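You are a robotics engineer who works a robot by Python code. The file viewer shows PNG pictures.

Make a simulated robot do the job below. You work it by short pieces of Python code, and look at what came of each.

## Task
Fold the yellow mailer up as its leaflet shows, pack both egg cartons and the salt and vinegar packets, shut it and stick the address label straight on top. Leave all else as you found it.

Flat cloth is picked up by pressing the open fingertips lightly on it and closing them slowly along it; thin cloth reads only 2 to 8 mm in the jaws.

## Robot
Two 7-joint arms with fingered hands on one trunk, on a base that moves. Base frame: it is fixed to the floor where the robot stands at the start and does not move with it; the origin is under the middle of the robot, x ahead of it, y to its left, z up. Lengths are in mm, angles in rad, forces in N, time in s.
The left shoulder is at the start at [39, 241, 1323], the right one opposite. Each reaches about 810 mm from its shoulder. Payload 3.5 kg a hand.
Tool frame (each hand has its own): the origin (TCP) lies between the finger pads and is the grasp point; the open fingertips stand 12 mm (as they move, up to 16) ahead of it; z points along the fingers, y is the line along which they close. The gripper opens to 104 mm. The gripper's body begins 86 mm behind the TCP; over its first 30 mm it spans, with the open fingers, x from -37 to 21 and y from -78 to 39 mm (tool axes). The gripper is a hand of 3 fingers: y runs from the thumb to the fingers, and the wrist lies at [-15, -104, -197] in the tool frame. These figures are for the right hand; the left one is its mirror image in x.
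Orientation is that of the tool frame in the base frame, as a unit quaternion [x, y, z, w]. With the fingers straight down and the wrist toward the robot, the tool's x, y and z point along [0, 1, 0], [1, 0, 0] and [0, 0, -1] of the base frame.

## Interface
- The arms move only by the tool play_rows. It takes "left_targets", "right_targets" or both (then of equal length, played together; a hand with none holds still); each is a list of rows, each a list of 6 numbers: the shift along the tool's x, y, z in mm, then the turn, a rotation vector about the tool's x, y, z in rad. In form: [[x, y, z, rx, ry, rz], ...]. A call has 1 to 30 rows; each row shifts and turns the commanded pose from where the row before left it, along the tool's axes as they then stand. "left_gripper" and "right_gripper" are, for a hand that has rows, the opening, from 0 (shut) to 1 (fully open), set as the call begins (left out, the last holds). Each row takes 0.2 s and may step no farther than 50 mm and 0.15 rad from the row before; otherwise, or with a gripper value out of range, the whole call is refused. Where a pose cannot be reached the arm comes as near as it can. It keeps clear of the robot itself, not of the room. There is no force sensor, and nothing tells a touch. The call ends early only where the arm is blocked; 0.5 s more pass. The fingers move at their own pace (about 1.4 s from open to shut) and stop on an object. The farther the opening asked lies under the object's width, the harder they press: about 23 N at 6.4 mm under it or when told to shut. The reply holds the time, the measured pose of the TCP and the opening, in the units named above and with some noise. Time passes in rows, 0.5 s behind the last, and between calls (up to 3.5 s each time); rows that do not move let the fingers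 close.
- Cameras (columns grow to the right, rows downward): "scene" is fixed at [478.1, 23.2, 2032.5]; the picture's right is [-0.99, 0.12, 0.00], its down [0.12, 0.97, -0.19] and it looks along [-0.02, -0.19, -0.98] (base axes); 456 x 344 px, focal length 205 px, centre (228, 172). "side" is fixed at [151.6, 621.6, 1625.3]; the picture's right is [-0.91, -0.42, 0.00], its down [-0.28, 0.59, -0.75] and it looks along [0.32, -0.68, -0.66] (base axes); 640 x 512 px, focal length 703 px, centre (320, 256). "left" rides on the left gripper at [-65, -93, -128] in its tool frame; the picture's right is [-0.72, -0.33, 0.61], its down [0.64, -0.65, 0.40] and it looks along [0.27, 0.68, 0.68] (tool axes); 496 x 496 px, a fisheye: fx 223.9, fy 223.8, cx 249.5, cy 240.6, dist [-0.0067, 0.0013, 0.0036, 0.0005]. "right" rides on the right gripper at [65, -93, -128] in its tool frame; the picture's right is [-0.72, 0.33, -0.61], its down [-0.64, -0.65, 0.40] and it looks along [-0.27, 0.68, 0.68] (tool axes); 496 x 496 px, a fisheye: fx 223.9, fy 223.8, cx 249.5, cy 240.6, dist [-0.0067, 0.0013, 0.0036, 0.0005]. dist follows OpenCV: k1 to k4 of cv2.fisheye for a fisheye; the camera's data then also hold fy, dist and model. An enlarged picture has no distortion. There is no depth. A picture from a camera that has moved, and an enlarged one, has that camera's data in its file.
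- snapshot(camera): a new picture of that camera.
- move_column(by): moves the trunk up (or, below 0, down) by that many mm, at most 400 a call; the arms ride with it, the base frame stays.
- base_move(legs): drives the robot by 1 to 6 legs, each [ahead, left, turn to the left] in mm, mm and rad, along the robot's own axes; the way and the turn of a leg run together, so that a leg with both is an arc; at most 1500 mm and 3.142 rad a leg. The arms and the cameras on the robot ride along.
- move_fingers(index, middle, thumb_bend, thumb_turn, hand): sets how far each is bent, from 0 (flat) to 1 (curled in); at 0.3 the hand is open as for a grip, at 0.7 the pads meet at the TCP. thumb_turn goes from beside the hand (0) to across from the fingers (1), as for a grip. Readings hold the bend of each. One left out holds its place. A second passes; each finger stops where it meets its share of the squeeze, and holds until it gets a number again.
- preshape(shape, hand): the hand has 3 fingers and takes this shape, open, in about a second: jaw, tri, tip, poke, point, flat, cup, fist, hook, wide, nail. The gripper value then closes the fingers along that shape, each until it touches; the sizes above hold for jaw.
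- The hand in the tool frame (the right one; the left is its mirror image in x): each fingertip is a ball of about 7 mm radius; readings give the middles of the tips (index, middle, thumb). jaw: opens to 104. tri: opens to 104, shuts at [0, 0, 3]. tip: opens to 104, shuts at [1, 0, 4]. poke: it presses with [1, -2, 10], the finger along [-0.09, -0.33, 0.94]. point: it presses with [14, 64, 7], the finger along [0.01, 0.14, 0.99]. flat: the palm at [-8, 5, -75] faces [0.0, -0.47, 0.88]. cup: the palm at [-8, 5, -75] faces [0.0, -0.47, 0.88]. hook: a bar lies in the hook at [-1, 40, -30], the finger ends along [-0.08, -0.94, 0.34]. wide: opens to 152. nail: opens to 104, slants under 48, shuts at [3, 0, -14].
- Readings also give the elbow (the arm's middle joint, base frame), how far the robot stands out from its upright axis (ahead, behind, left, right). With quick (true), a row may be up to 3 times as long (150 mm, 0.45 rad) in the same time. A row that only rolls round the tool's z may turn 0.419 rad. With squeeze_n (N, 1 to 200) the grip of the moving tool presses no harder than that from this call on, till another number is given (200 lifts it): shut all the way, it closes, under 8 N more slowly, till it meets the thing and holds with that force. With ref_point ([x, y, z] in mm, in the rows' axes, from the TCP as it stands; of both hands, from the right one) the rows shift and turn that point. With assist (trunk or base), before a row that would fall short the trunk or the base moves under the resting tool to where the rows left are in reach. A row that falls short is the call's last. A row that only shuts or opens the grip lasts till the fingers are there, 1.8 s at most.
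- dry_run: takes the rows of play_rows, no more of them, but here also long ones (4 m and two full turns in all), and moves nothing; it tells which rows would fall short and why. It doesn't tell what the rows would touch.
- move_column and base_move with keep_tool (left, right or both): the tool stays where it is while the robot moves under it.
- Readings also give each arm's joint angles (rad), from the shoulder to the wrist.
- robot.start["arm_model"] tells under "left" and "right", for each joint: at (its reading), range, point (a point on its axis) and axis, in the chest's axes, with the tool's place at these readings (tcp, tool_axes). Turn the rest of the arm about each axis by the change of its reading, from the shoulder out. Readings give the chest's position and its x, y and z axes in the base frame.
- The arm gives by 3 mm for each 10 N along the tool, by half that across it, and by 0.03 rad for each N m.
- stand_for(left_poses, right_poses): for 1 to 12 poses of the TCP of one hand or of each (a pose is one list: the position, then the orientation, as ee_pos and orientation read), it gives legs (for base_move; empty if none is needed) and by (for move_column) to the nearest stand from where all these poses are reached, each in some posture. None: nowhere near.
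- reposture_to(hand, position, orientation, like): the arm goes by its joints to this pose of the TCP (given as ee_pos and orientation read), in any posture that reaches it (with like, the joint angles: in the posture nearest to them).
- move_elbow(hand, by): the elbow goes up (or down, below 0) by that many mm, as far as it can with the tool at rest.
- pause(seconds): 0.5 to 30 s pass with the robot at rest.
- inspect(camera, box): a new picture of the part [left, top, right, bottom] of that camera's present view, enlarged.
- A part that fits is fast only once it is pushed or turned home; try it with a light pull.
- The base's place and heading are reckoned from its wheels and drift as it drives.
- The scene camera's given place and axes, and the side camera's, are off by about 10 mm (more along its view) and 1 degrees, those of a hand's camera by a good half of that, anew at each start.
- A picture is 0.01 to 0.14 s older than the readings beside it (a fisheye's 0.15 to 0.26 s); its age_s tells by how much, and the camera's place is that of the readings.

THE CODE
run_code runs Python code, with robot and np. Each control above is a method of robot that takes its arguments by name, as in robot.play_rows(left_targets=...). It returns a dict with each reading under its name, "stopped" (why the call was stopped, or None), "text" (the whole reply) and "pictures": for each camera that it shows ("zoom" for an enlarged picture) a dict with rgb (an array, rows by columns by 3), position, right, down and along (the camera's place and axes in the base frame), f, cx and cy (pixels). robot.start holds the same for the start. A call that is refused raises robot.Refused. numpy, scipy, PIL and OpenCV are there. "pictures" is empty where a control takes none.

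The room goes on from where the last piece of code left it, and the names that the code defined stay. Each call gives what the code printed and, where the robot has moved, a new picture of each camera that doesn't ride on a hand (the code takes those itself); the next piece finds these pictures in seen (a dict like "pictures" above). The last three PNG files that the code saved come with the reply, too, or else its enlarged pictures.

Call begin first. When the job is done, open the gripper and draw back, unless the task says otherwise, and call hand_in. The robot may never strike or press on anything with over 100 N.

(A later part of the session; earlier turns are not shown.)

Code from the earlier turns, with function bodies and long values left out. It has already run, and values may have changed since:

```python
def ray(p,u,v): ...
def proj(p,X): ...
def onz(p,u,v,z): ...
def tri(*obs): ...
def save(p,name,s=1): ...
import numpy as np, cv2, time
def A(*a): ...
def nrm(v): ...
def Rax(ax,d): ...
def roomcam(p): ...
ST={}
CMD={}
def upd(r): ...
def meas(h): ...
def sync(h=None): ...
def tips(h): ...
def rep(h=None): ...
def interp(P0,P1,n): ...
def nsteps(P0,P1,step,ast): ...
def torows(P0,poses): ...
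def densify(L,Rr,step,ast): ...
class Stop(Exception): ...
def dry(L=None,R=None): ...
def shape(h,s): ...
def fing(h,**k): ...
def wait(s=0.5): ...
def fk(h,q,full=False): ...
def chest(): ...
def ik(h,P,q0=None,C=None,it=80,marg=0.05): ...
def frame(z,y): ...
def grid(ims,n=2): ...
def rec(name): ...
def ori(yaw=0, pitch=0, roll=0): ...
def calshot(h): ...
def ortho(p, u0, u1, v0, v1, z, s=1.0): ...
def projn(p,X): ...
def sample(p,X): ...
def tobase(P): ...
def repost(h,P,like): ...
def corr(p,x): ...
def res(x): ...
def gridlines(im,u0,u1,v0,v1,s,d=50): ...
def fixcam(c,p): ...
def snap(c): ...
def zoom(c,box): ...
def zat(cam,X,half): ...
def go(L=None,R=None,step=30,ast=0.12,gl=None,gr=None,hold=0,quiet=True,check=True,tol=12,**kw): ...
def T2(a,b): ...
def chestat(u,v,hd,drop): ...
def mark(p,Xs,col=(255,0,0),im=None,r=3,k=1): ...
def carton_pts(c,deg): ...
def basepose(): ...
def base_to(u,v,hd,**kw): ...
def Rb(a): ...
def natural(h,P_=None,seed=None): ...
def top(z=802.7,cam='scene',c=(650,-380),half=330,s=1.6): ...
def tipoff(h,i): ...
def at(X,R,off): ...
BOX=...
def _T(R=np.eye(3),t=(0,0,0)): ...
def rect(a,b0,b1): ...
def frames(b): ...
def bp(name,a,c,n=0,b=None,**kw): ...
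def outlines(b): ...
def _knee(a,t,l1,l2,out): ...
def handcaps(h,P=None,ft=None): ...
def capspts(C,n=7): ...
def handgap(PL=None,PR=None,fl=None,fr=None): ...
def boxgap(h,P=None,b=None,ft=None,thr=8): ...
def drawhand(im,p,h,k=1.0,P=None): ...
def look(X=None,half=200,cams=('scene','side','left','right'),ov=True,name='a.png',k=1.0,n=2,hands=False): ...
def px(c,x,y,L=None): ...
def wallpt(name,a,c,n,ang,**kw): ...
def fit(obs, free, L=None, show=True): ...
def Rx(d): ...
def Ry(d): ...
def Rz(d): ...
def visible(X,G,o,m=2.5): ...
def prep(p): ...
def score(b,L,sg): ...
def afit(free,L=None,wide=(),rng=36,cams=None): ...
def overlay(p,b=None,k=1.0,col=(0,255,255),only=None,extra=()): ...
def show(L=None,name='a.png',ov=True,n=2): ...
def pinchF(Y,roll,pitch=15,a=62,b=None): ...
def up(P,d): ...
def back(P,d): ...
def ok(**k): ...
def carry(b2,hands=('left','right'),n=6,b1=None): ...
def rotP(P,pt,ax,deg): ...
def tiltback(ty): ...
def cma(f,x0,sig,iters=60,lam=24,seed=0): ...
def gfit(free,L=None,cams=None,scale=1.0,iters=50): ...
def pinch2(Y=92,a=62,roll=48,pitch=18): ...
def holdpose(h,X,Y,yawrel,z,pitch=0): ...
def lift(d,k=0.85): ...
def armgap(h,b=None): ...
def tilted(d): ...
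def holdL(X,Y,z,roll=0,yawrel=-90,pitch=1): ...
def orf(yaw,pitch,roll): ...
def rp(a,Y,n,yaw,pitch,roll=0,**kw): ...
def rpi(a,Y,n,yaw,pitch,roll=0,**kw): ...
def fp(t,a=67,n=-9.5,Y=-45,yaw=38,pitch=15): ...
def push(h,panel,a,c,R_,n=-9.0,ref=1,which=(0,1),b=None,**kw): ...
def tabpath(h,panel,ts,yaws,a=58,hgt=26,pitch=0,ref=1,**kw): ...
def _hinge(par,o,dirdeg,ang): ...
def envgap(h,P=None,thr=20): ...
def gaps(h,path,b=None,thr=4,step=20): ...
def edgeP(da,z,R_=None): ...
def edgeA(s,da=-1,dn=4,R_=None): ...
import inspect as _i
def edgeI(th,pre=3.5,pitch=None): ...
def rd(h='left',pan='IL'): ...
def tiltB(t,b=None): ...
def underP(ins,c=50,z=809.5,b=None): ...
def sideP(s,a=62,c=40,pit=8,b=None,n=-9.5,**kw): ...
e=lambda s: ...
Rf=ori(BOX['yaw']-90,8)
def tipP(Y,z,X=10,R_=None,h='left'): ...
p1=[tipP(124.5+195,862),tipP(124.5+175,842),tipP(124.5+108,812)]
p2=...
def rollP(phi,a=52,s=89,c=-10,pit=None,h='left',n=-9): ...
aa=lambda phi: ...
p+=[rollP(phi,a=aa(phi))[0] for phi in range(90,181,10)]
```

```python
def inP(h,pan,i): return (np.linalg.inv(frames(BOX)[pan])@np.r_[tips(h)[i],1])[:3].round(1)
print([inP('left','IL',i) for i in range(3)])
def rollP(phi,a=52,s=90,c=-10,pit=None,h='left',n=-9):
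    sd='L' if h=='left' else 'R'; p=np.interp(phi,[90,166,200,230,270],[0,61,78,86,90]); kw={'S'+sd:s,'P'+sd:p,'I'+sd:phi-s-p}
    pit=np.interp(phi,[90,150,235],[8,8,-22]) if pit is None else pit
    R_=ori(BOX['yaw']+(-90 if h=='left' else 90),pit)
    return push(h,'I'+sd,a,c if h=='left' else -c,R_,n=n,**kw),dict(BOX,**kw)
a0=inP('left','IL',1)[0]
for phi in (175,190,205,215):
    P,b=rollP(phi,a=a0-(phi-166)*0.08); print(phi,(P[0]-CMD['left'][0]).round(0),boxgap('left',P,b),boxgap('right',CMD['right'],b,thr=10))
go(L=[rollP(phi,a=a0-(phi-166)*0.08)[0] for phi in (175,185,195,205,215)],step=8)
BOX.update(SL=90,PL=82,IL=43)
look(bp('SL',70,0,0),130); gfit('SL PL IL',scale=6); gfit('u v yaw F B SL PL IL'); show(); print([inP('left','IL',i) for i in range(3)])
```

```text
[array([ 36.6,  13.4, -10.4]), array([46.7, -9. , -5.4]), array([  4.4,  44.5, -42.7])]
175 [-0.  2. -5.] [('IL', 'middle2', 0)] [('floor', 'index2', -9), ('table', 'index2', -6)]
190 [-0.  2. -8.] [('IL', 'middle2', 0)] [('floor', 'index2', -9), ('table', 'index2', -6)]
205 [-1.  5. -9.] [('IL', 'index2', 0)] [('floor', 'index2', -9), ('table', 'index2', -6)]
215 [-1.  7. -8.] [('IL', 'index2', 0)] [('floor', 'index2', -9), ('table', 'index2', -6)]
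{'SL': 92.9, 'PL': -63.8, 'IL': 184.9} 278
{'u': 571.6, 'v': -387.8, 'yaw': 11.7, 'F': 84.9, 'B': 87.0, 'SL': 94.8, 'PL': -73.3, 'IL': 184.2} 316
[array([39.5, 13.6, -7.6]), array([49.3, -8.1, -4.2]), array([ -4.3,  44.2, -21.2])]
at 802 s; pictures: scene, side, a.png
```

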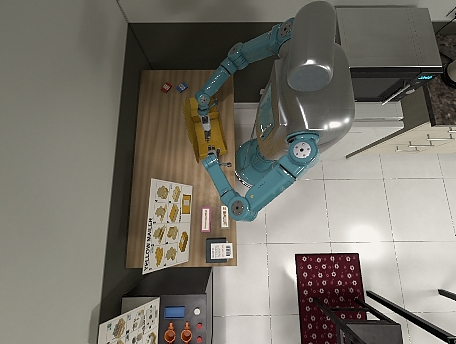

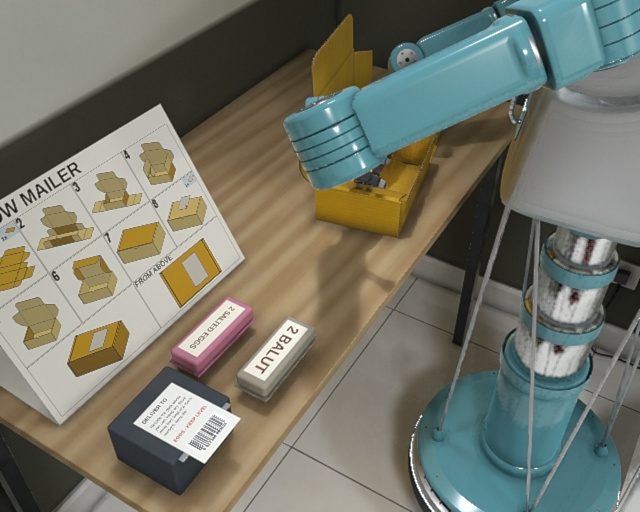

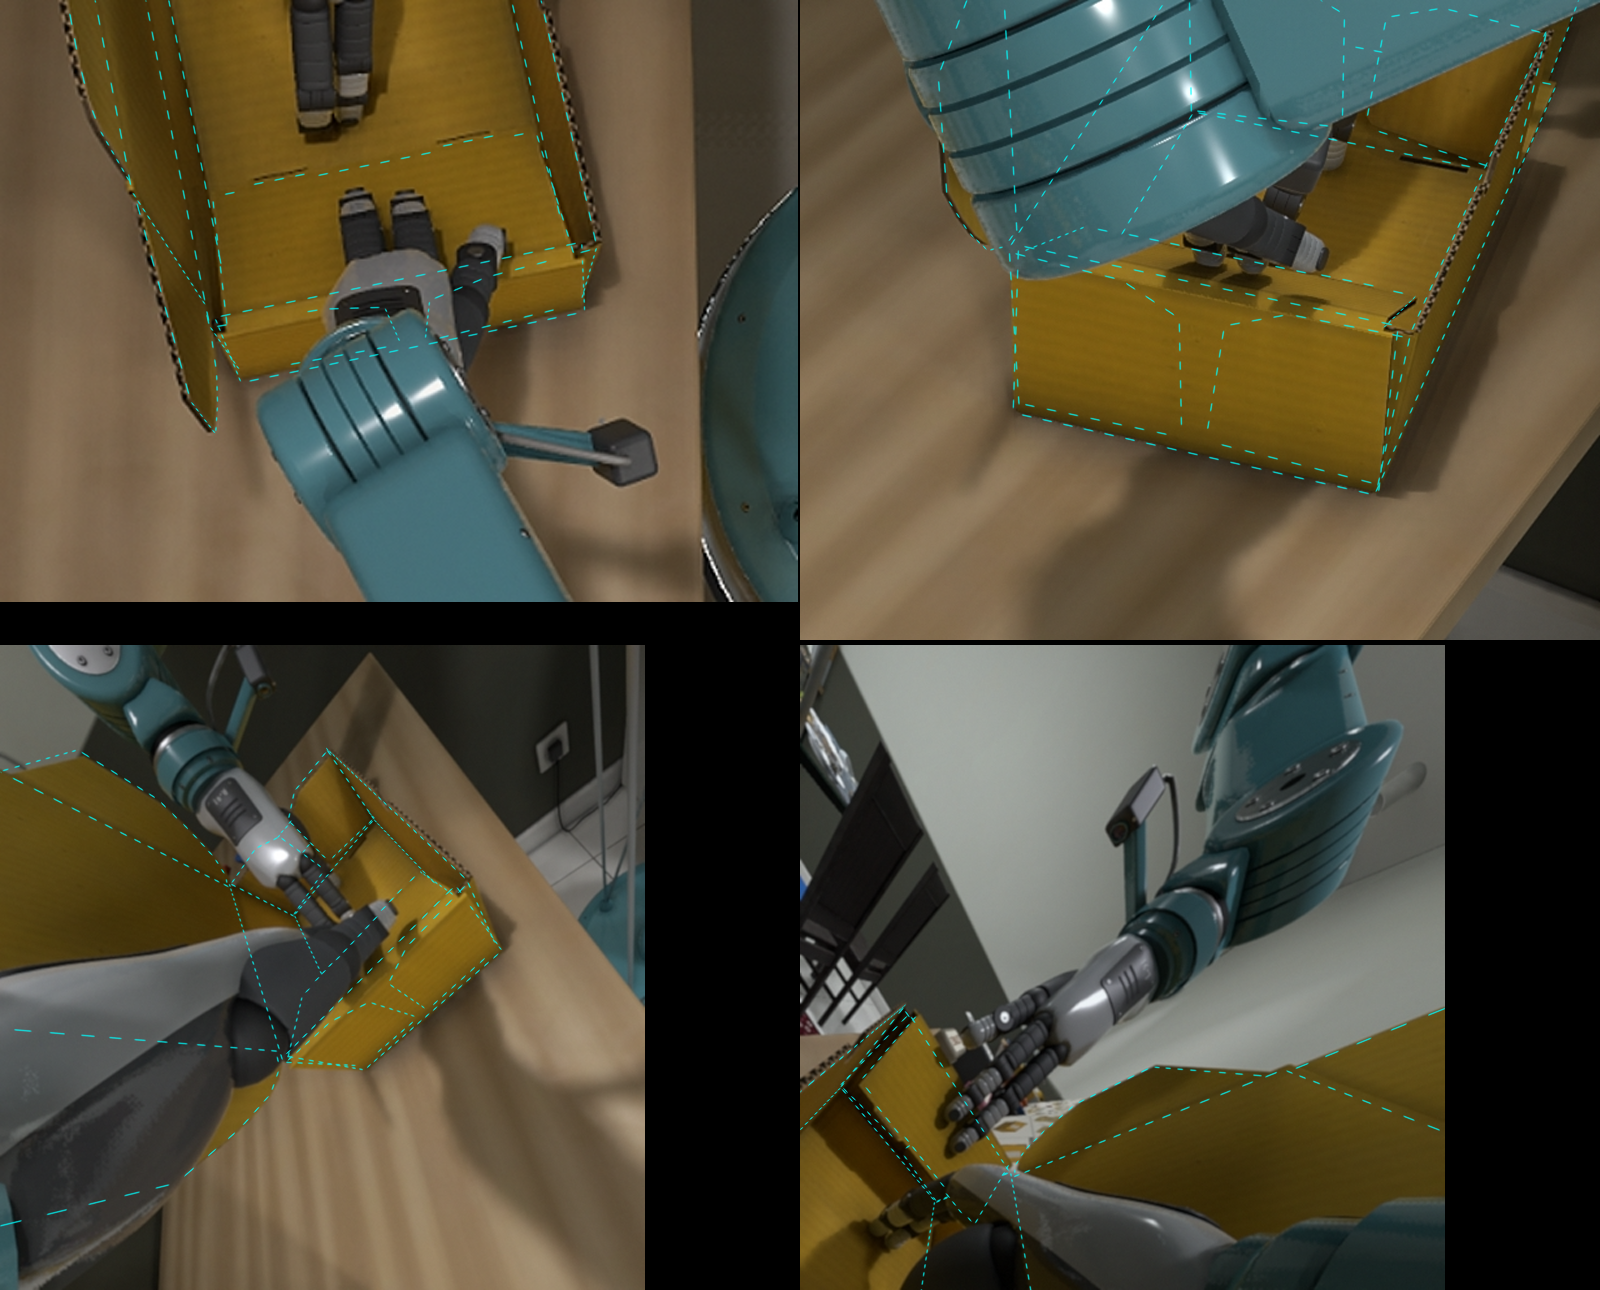

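```python
BOX.update(SL=90,PL=85,IL=35,F=84.9)
p=[rollP(phi,a=45)[0] for phi in (205,190,175,160)]
P=p[-1]; out=Rz(BOX['yaw'])@A(0,1,0)
p+=[(P[0]+out*25+A(0,0,25),P[1]),(P[0]+out*65+A(0,0,45),P[1]),(P[0]+out*110+A(0,0,70),P[1])]
go(L=p,step=12)
BOX.update(SL=65,PL=55,IL=15)
look(bp('SL',70,0,0),160); gfit('SL PL IL',scale=8); gfit('u v yaw F B SL PL IL'); show()
```

```text
{'SL': 64.7, 'PL': 36.2, 'IL': 37.4} 246
{'u': 573.4, 'v': -387.1, 'yaw': 11.6, 'F': 83.9, 'B': 87.6, 'SL': 65.7, 'PL': 35.1, 'IL': 37.9} 258
at 807 s; pictures: scene, side, a.png
```

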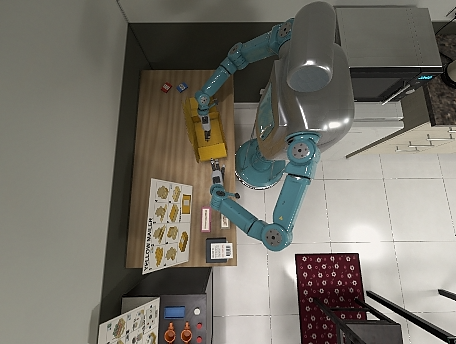

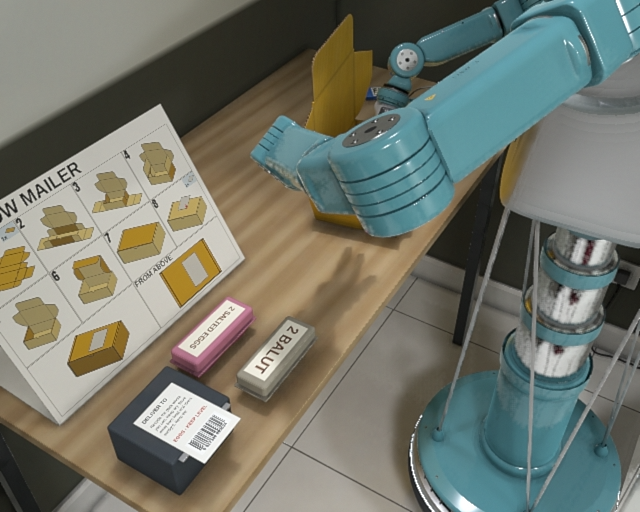

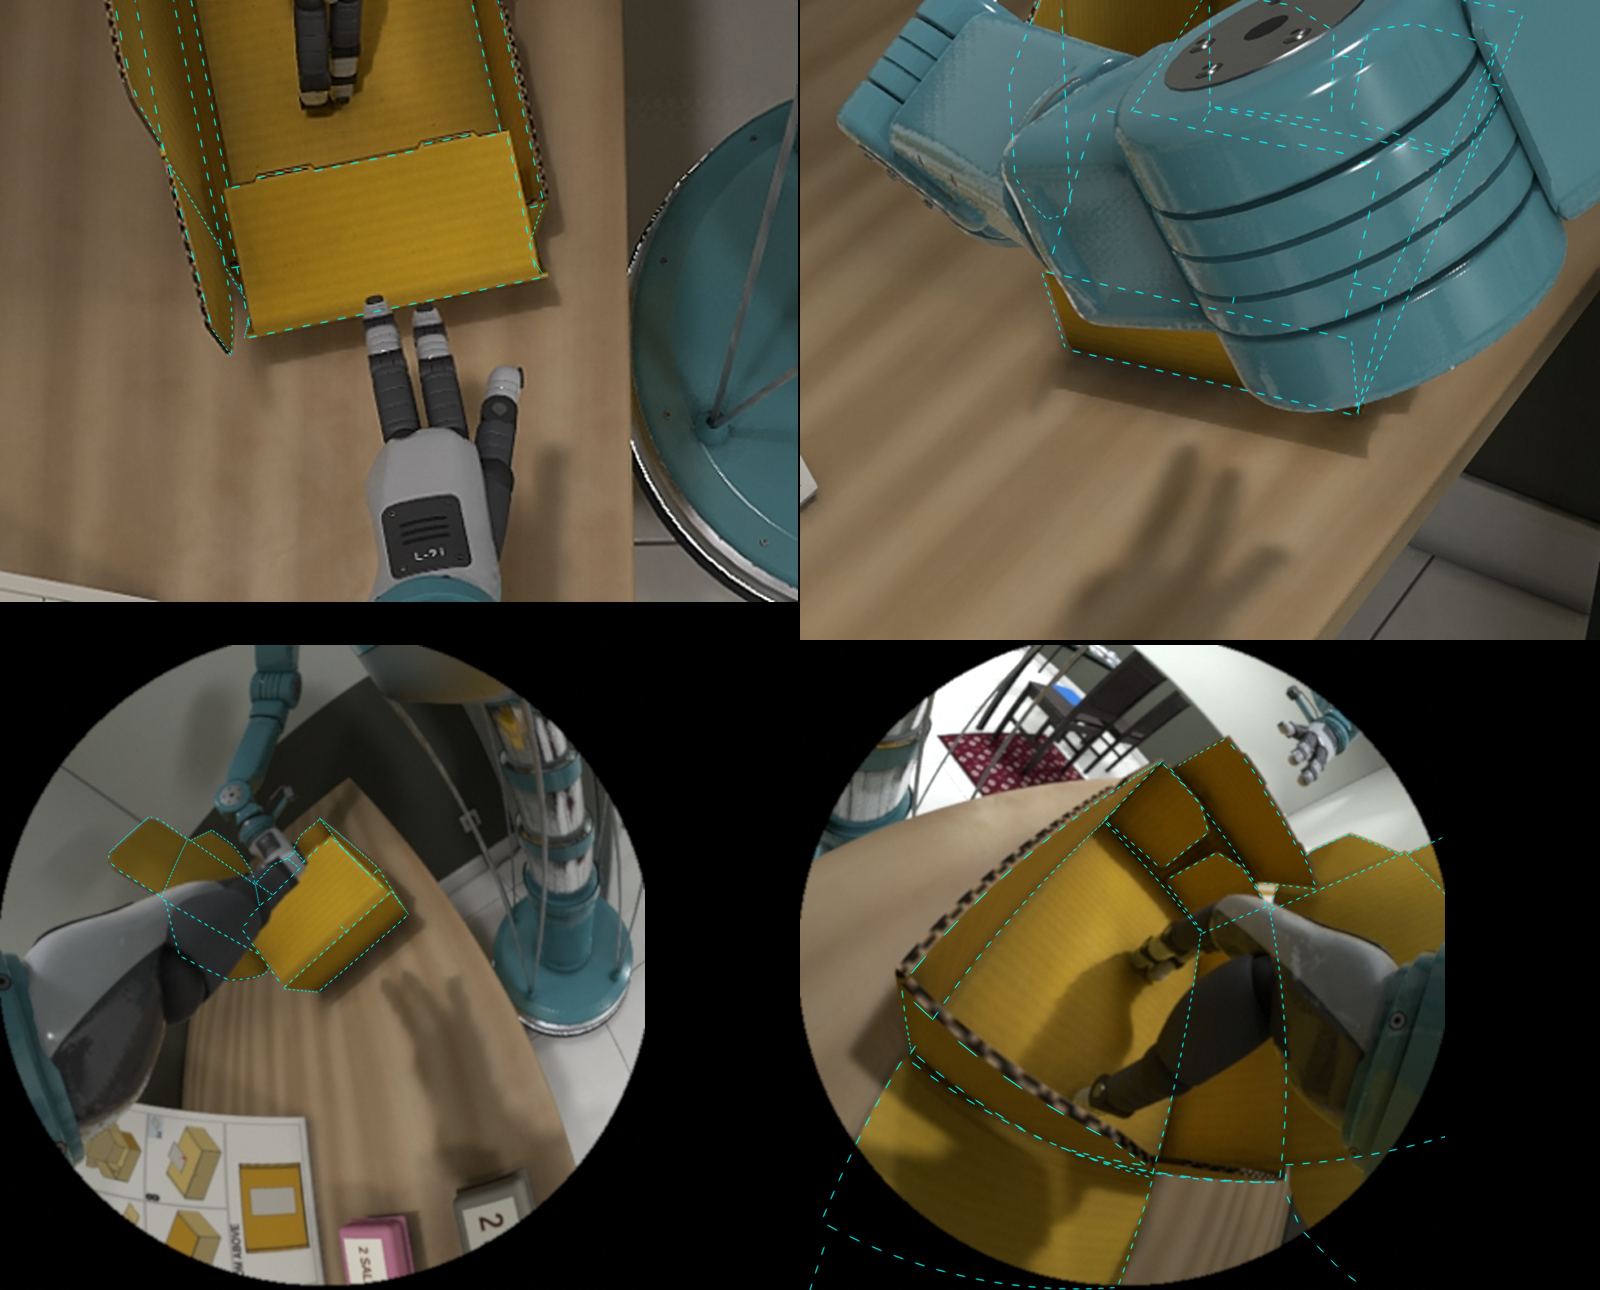

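```python
P=CMD['left']; go(L=(P[0]+A(0,0,40),P[1]))
shape('left','jaw')
JT={}
for g in (0.1,0.3,0.5,0.75,1.0):
    go(L=CMD['left'],gl=g,hold=6); JT[g]=np.array(ST['left_fingertips']); print(g,JT[g].tolist())
def jt(g,h='left'):
    ks=sorted(JT); T=np.array([[np.interp(g,ks,[JT[k][i,j] for k in ks]) for j in range(3)] for i in range(3)])
    if h=='right': T[:,0]*=-1
    return T
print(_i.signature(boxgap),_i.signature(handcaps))
```

```text
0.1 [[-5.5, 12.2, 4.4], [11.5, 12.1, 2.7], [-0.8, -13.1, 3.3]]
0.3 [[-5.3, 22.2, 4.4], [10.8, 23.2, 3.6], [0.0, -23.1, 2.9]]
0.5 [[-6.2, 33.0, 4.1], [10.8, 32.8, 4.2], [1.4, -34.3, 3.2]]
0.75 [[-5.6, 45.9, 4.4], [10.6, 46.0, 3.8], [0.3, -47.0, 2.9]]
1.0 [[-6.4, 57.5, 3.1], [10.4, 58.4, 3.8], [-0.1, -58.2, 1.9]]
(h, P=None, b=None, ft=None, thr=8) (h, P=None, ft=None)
at 820 s; pictures: scene, side
```

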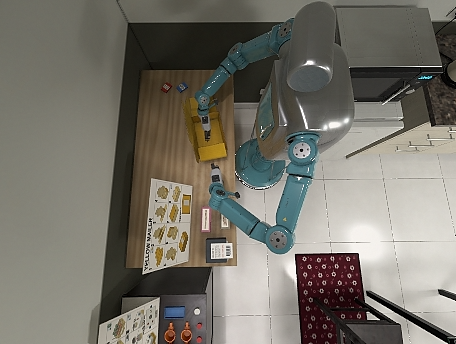

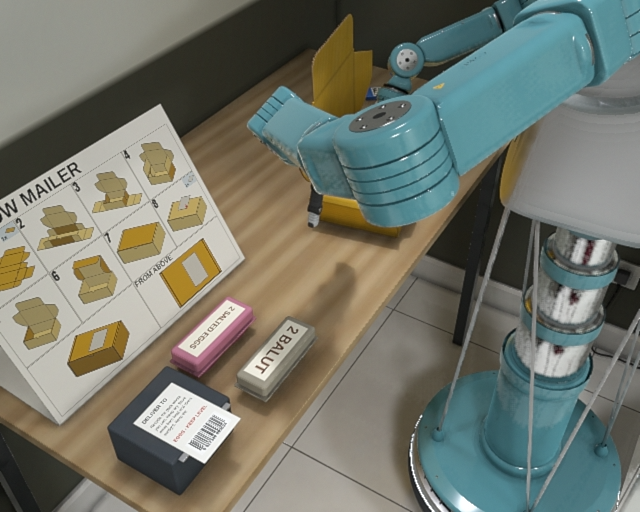

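```python
def jawroll(h,s,phi,a,pit,gap,nf=-9):
    """fingers on I at a, thumb gap mm outside S; returns pose, opening, box"""
    sd='L' if h=='left' else 'R'; sg=1 if h=='left' else -1
    tot=phi-s; p=np.interp(tot,[0,73,120,180],[0,40,72,90]); kw={'S'+sd:s,'P'+sd:p,'I'+sd:tot-p}; b=dict(BOX,**kw)
    R_=ori(BOX['yaw']-90*sg,pit); Fp=bp('I'+sd,a,0,nf,b); G=frames(b)['S'+sd]
    n0=(Fp-G[:3,3])@G[:3,2]; dn=(-R_[:,1])@G[:3,2]
    d=(-9-gap-n0)/dn; d=min(d,116.5); g=float(np.clip((d-14.6)/102.5,0,1))
    T=jt(max(g,0.1),h); off=T[:2].mean(0).copy(); off[0]=0; off[1]=d/2
    return at(Fp,R_,off),g,b
PLAN=[(66,139,68,30,99,-25),(66,139,68,30,99,-9),(78,152,68,30,99,-9),(88,165,66,30,18,-9),(90,178,64,28,8,-9),(90,190,62,25,2,-9),(90,202,60,21,1,-9),(90,214,58,16,0,-9),(90,226,57,11,0,-9),(90,238,56,6,0,-9),(90,248,55,3,0,-9),(90,257,55,0,0,-9),(90,264,55,0,0,-9),(90,270,55,0,0,-9)]
for k in PLAN:
    P,g,b=jawroll('left',*k); ft=jt(max(g,0.1))
    th=(np.linalg.inv(frames(b)['floor'])@np.r_[P[0]+P[1]@ft[2],1])[:3]
    print(k[:2],round(g,2),P[0].round(0),'thumb',th.round(0),ok(L=P),boxgap('left',P,b,ft,thr=4),handgap(P,CMD['right'],ft)[0],envgap('left',P))
```

```text
(66, 139) 0.99 [ 539. -217.  922.] thumb [ -0. 223.  90.] ok [] 120 []
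(66, 139) 0.99 [ 541. -227.  910.] thumb [ -0. 212.  78.] ok [('IL', 'middle2', -1)] 104 []
(78, 152) 0.99 [ 546. -255.  903.] thumb [ -0. 184.  71.] ok [('IL', 'middle2', -1)] 79 []
(88, 165) 0.9 [ 551. -280.  893.] thumb [  0. 155.  62.] ok [('IL', 'middle2', 0)] 55 []
(90, 178) 0.81 [ 553. -289.  881.] thumb [  0. 143.  54.] ok [('IL', 'index2', -1)] 40 []
(90, 190) 0.72 [ 554. -292.  872.] thumb [  0. 137.  48.] ok [('SL', 'thumb', 3), ('IL', 'index2', -1)] 30 []
(90, 202) 0.65 [ 554. -291.  863.] thumb [  1. 136.  43.] ok [('BL', 'thumb', 4), ('SL', 'thumb', 2), ('IL', 'index2', 0)] 25 []
(90, 214) 0.56 [ 553. -289.  856.] thumb [  1. 135.  41.] ok [('FL', 'thumb', 4), ('BL', 'thumb', 3), ('SL', 'thumb', 1), ('IL', 'middle2', 0)] 27 []
(90, 226) 0.48 [ 553. -286.  850.] thumb [  1. 135.  39.] ok [('FL', 'thumb', 4), ('BL', 'thumb', 2), ('SL', 'thumb', 1), ('IL', 'middle2', 0)] 29 []
(90, 238) 0.38 [ 552. -282.  845.] thumb [  1. 134.  37.] ok [('FL', 'thumb', 3), ('BL', 'thumb', 2), ('SL', 'thumb', 0), ('IL', 'index2', -1)] 29 []
(90, 248) 0.3 [ 551. -278.  841.] thumb [  0. 134.  35.] ok [('FL', 'thumb', 2), ('BL', 'thumb', 2), ('SL', 'thumb', 0), ('IL', 'index2', -1)] 28 []
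(90, 257) 0.22 [ 550. -275.  838.] thumb [ -0. 134.  33.] ok [('FL', 'thumb', 2), ('BL', 'thumb', 2), ('SL', 'thumb', 0), ('IL', 'index2', -1)] 27 []
(90, 264) 0.16 [ 550. -272.  835.] thumb [ -1. 134.  30.] ok [('FL', 'thumb', 1), ('BL', 'thumb', 2), ('SL', 'thumb', 0), ('IL', 'index2', -1)] 31 []
(90, 270) 0.11 [ 549. -269.  833.] thumb [ -1. 134.  28.] ok [('FL', 'thumb', 1), ('BL', 'thumb', 2), ('SL', 'thumb', 0), ('IL', 'middle2', -1)] 35 []
at 820 s; pictures: scene, side
```

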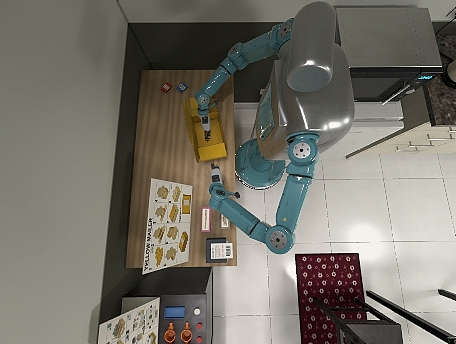

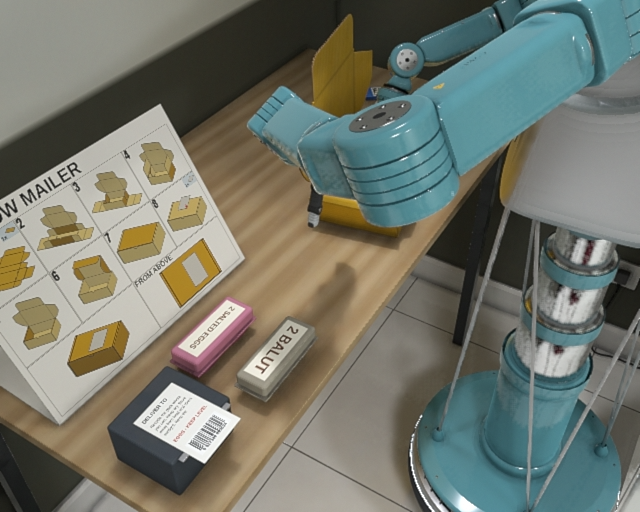

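```python
def runroll(h,plan,step=12):
    for k in plan:
        P,g,b=jawroll(h,*k)
        if h=='left': go(L=P,gl=g,step=step,ast=0.06,squeeze_n=25)
        else: go(R=P,gr=g,step=step,ast=0.06,squeeze_n=25)
        T=[(np.linalg.inv(frames(b)['floor'])@np.r_[t,1])[1:3].round(0) for t in tips(h)]
        print(k[:2],round(g,2),'w',round(ST[h+'_opening'],1) if h+'_opening' in ST else '',T)
    return b
P,g,b=jawroll('left',*PLAN[0]); 
pth=[(P[0]+out*50+A(0,0,30),P[1]),P]; print(gaps('left',pth))
go(L=pth,step=25)
b=runroll('left',PLAN[1:10]); BOX.update(b)
look(bp('SL',50,0,0),120,ov=False)
```

```text
{}
(66, 139) 0.99 w  [array([115., 134.]), array([113., 134.]), array([215.,  77.])]
(78, 152) 0.99 w  [array([ 85., 128.]), array([ 84., 128.]), array([186.,  72.])]
(88, 165) 0.9 w  [array([ 61., 113.]), array([ 62., 114.]), array([156.,  60.])]
(90, 178) 0.81 w  [array([70., 91.]), array([65., 95.]), array([131.,  60.])]
(90, 190) 0.72 w  [array([55., 83.]), array([56., 83.]), array([140.,  46.])]
(90, 202) 0.65 w  [array([63., 72.]), array([61., 72.]), array([135.,  44.])]
(90, 214) 0.56 w  [array([66., 60.]), array([65., 61.]), array([131.,  42.])]
(90, 226) 0.48 w  [array([75., 50.]), array([74., 52.]), array([133.,  41.])]
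(90, 238) 0.38 w  [array([87., 43.]), array([87., 43.]), array([131.,  39.])]
at 830 s; pictures: scene, side, a.png
```

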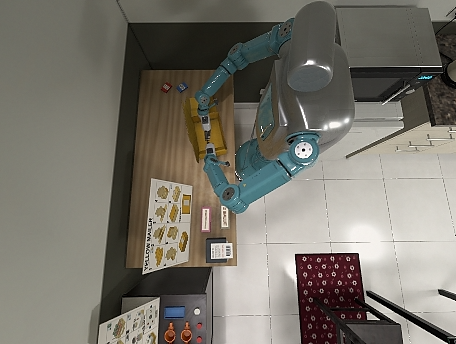

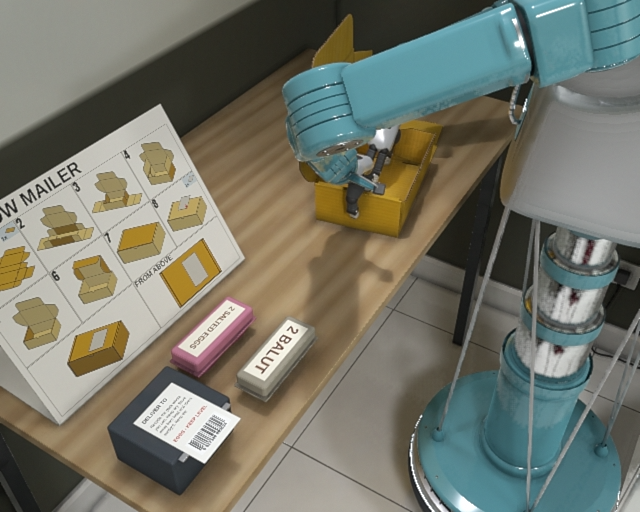

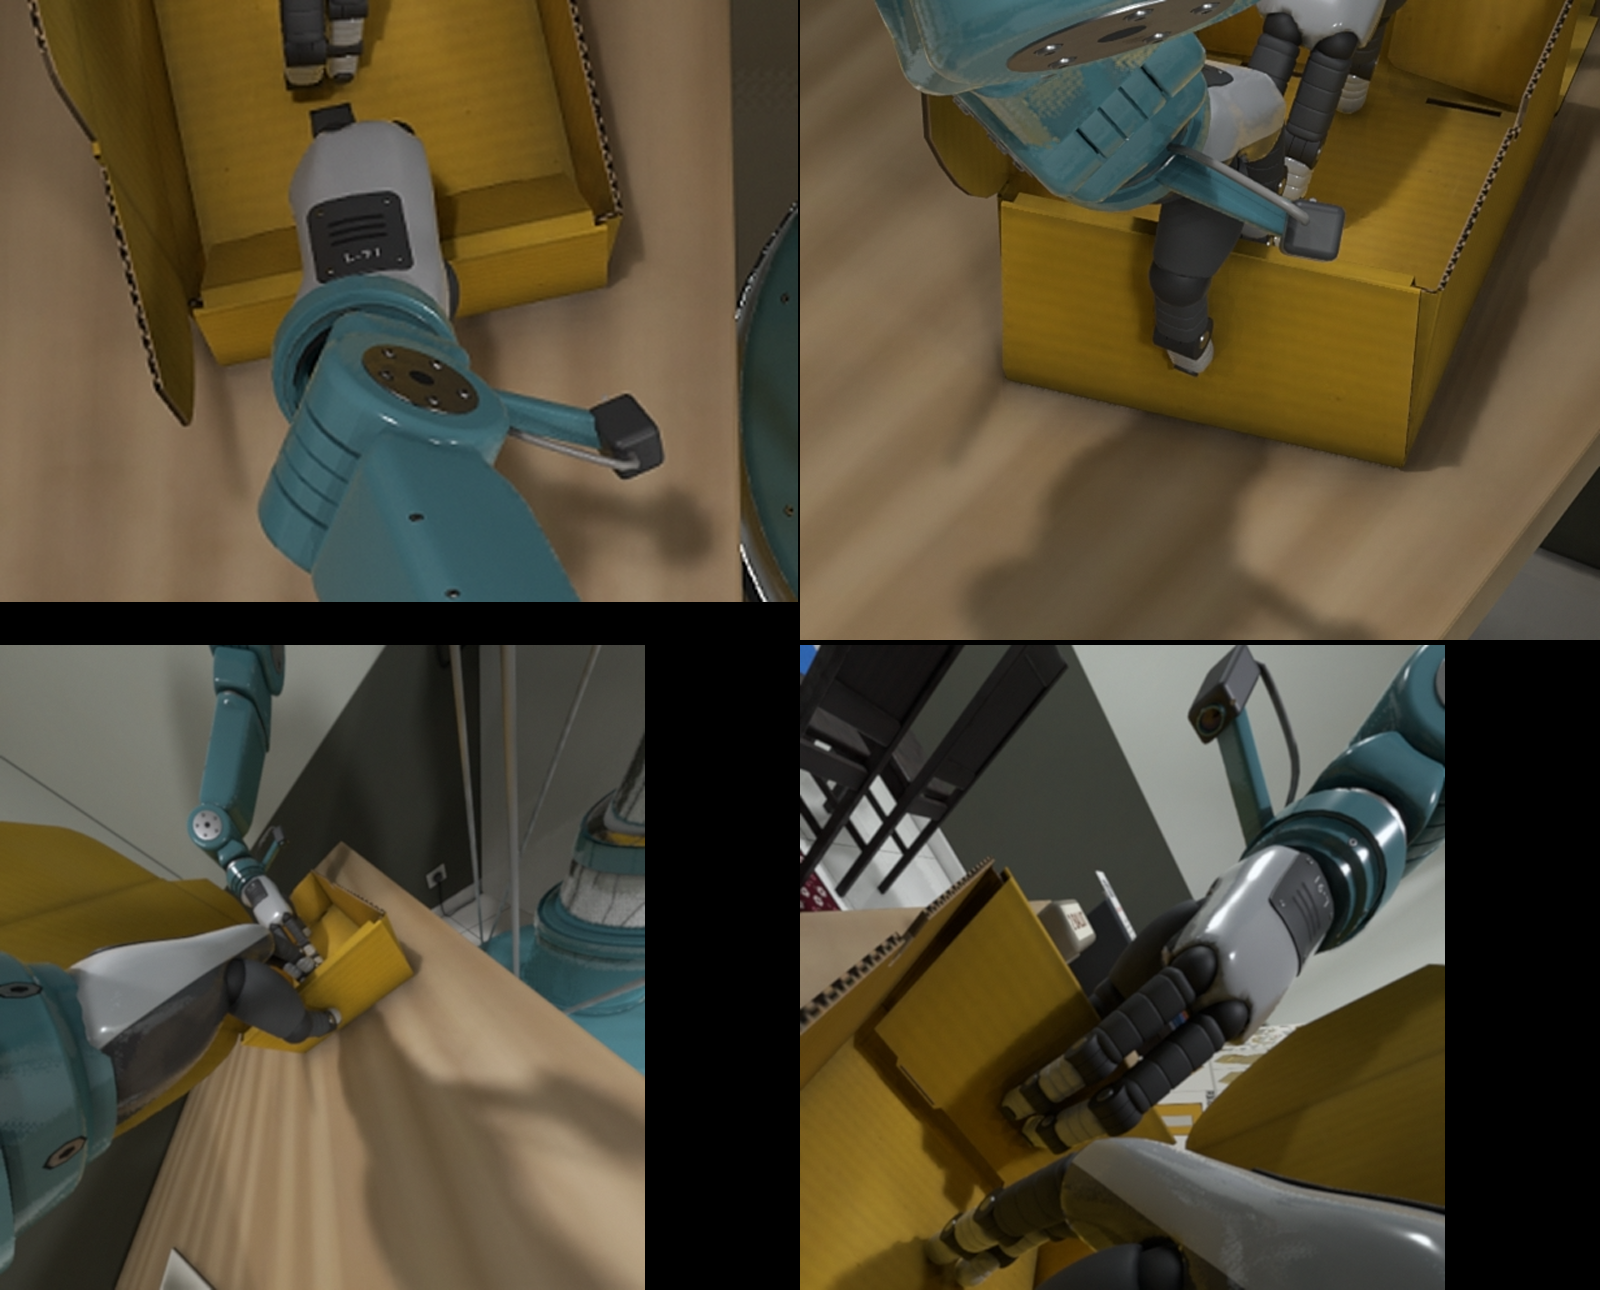

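```python
b=runroll('left',PLAN[10:]); BOX.update(b)
ims=[zat('right',bp('floor',-35,110,10),50)['rgb']]
rep('left')
go(L=CMD['left'],gl=0.0,hold=5,squeeze_n=20); rep('left')
ims.append(zat('right',bp('floor',-35,110,10),50)['rgb'])
ims.append(zat('scene',bp('floor',0,110,40),110)['rgb'])
ims.append(zat('side',bp('floor',0,110,40),110)['rgb'])
save(grid(ims,2),'a.png',1.3)
```

```text
(90, 248) 0.3 w  [array([97., 37.]), array([95., 38.]), array([130.,  38.])]
(90, 257) 0.22 w  [array([99., 34.]), array([98., 35.]), array([132.,  35.])]
(90, 264) 0.16 w  [array([101.,  35.]), array([100.,  35.]), array([132.,  36.])]
(90, 270) 0.11 w  [array([103.,  35.]), array([103.,  35.]), array([131.,  36.])]
left tcp [ 549.  -271.1  839.1] err [-0.1 -2.3  5.7] [-0.4 -0.3  0. ] w 21.5 bend [0.64, 0.63, 0.63, 1.0] q [ 1.38  0.48 -2.31  1.53  2.01 -0.1  -0.8 ] elb [ 461.   -4. 1247.]
left tcp [ 548.5 -270.9  839. ] err [-0.6 -2.1  5.6] [-0.4 -0.3 -0.1] w 21.9 bend [0.64, 0.64, 0.63, 1.0] q [ 1.37  0.48 -2.31  1.53  2.01 -0.1  -0.8 ] elb [ 461.   -4. 1247.]
at 834 s; pictures: scene, side, a.png
```

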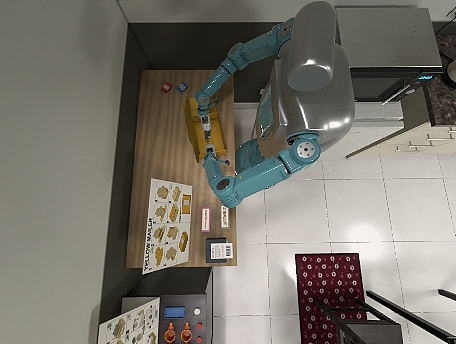

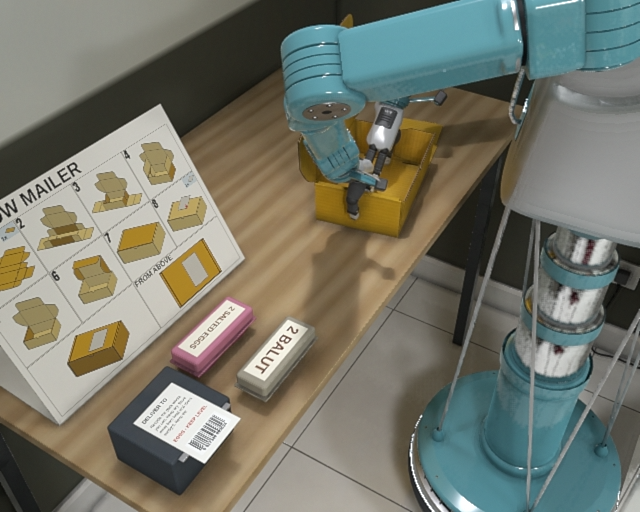

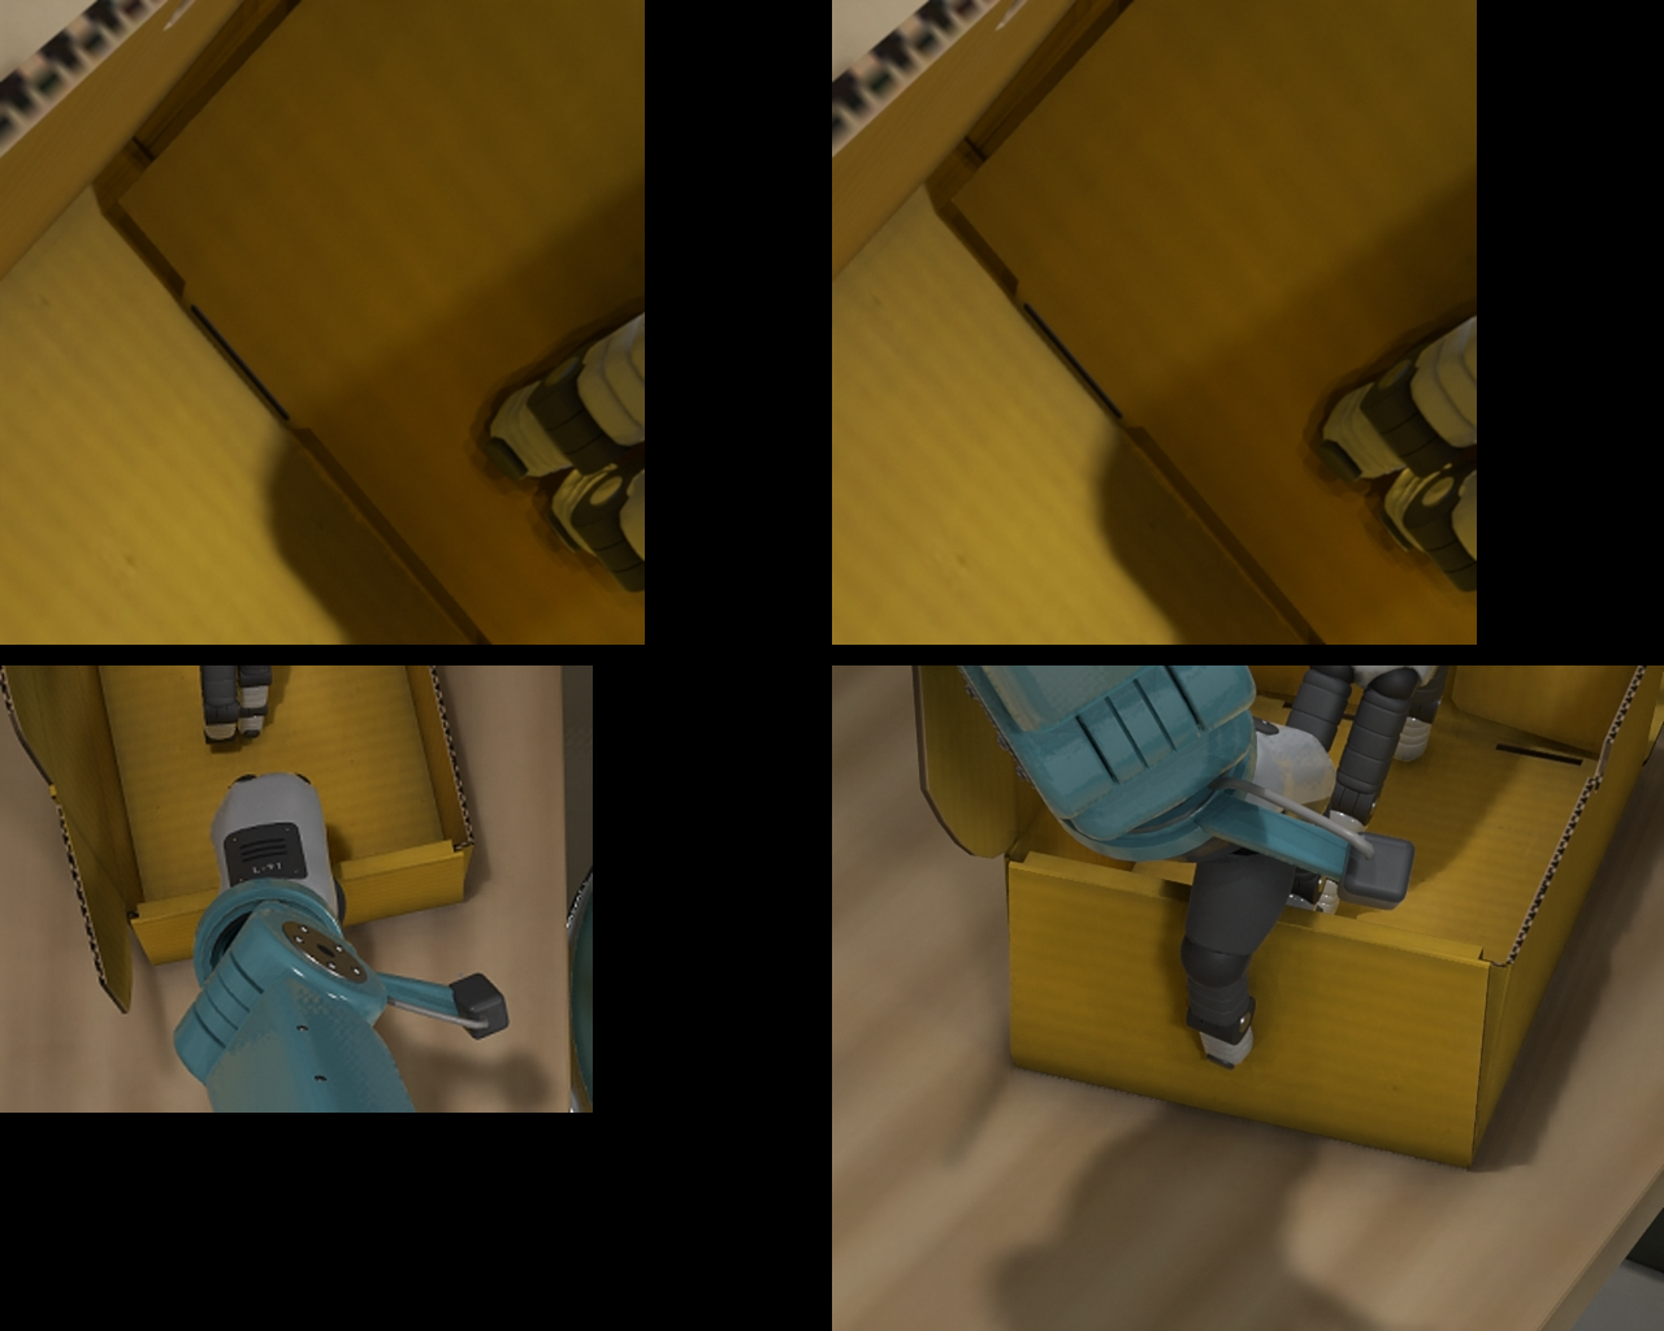

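```python
ims=[]
for dz in (5,2.5,2):
    P=CMD['left']; go(L=(P[0]+A(0,0,dz),P[1]),hold=3,step=3); rep('left')
    print([(np.linalg.inv(frames(BOX)['floor'])@np.r_[t,1])[1:3].round(0) for t in tips('left')])
    ims.append(zat('right',bp('floor',-35,110,10),50)['rgb'])
    if float(np.linalg.norm(tips('left')[0]-tips('left')[2]))<25: break
ims.append(zat('side',bp('floor',0,110,40),110)['rgb'])
save(grid(ims,2),'a.png',1.3)
```

```text
left tcp [ 548.5 -270.   839. ] err [-0.6 -1.2  0.6] [-0.2 -0.1  0. ] w 21.8 bend [0.64, 0.64, 0.64, 1.0] q [ 1.38  0.48 -2.32  1.53  2.   -0.1  -0.8 ] elb [ 462.   -3. 1249.]
[array([103.,  35.]), array([104.,  35.]), array([132.,  36.])]
left tcp [ 548.2 -269.2  839.1] err [-0.9 -0.4 -1.8] [-0.1 -0.   0. ] w 18.1 bend [0.66, 0.66, 0.64, 1.0] q [ 1.39  0.47 -2.34  1.54  2.   -0.1  -0.78] elb [ 463.   -5. 1251.]
[array([107.,  34.]), array([106.,  35.]), array([133.,  37.])]
left tcp [ 548.2 -268.9  841.6] err [-0.9 -0.1 -1.3] [ 0.1 -0.1 -0.1] w 10.2 bend [0.7, 0.7, 0.67, 1.0] q [ 1.4   0.47 -2.34  1.54  2.   -0.1  -0.78] elb [ 461.   -0. 1253.]
[array([111.,  37.]), array([112.,  39.]), array([132.,  38.])]
at 839 s; pictures: scene, side, a.png
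```

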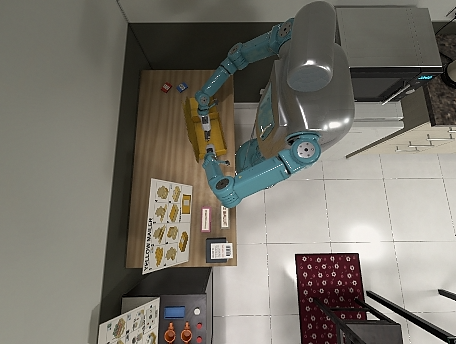

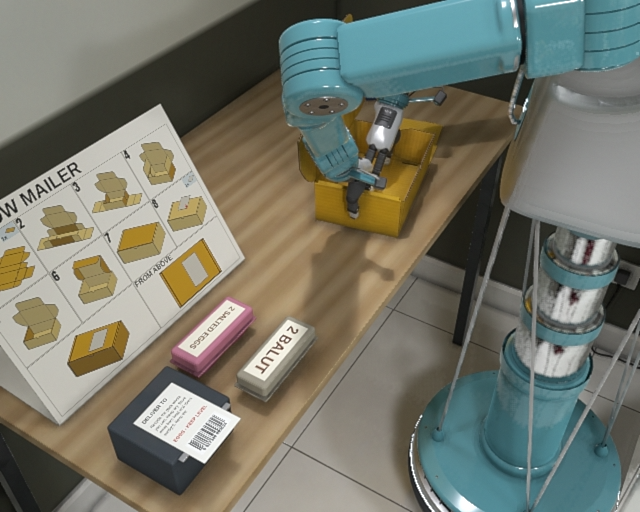

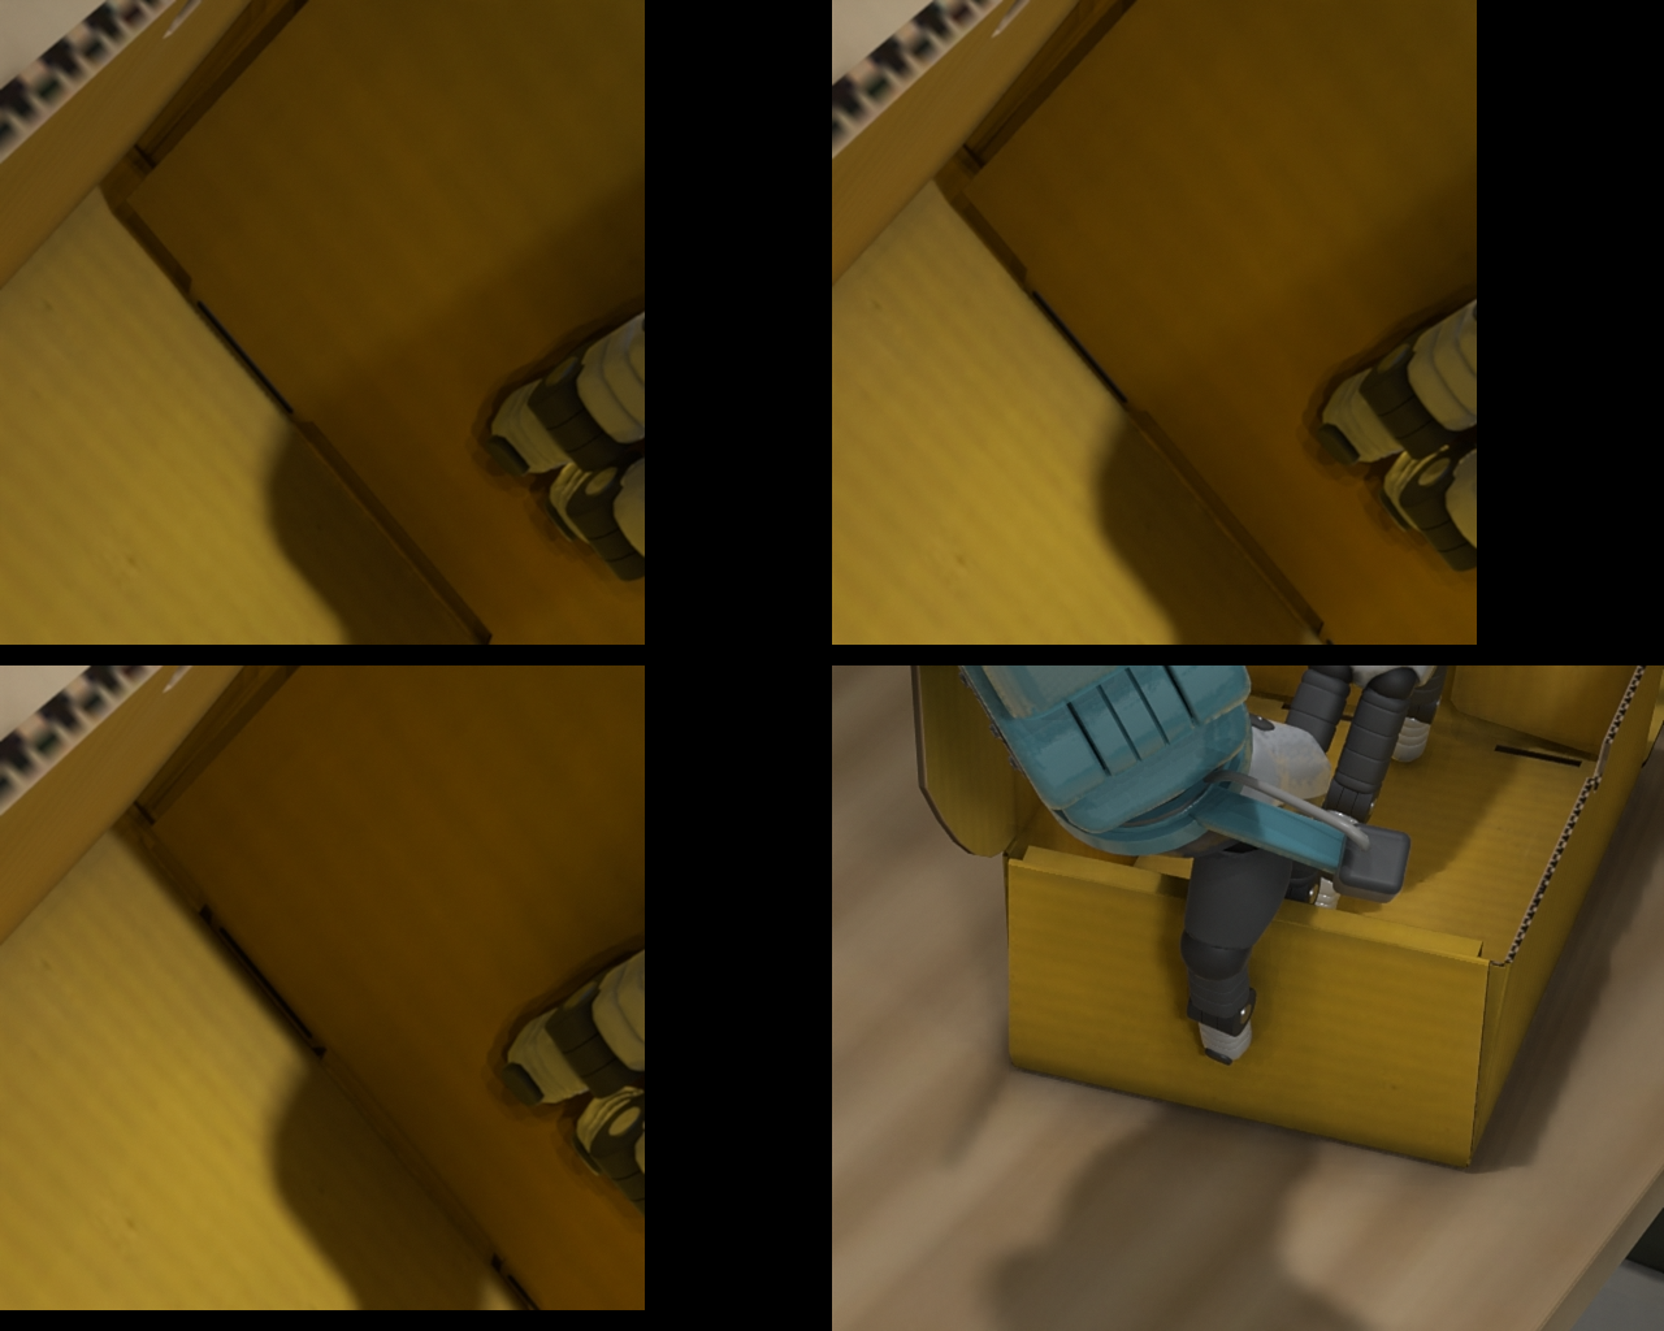

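```python
ims=[zat('right',bp('floor',-42,116,3),28)['rgb']]
for dz in (-4,-4):
    P=CMD['left']; go(L=(P[0]+A(0,0,dz),P[1]),hold=3,step=3); rep('left')
    ims.append(zat('right',bp('floor',-42,116,3),28)['rgb'])
ims.append(zat('side',bp('floor',0,110,40),110)['rgb'])
ims[:3]=[np.clip(i.astype(float)*1.8,0,255).astype(np.uint8) for i in ims[:3]]
save(grid(ims,2),'a.png',1.3)
```

```text
left tcp [ 548.7 -268.5  840.4] err [-0.4  0.3  1.5] [ 0.  -0.2 -0.1] w 9.5 bend [0.7, 0.7, 0.67, 1.0] q [ 1.39  0.47 -2.33  1.54  2.   -0.1  -0.78] elb [ 463.   -4. 1254.]
left tcp [ 548.6 -268.5  839.1] err [-0.5  0.3  4.2] [-0.1 -0.1 -0.1] w 9.6 bend [0.7, 0.7, 0.67, 1.0] q [ 1.38  0.48 -2.32  1.53  2.   -0.1  -0.79] elb [ 462.   -3. 1250.]
at 841 s; pictures: scene, side, a.png
```

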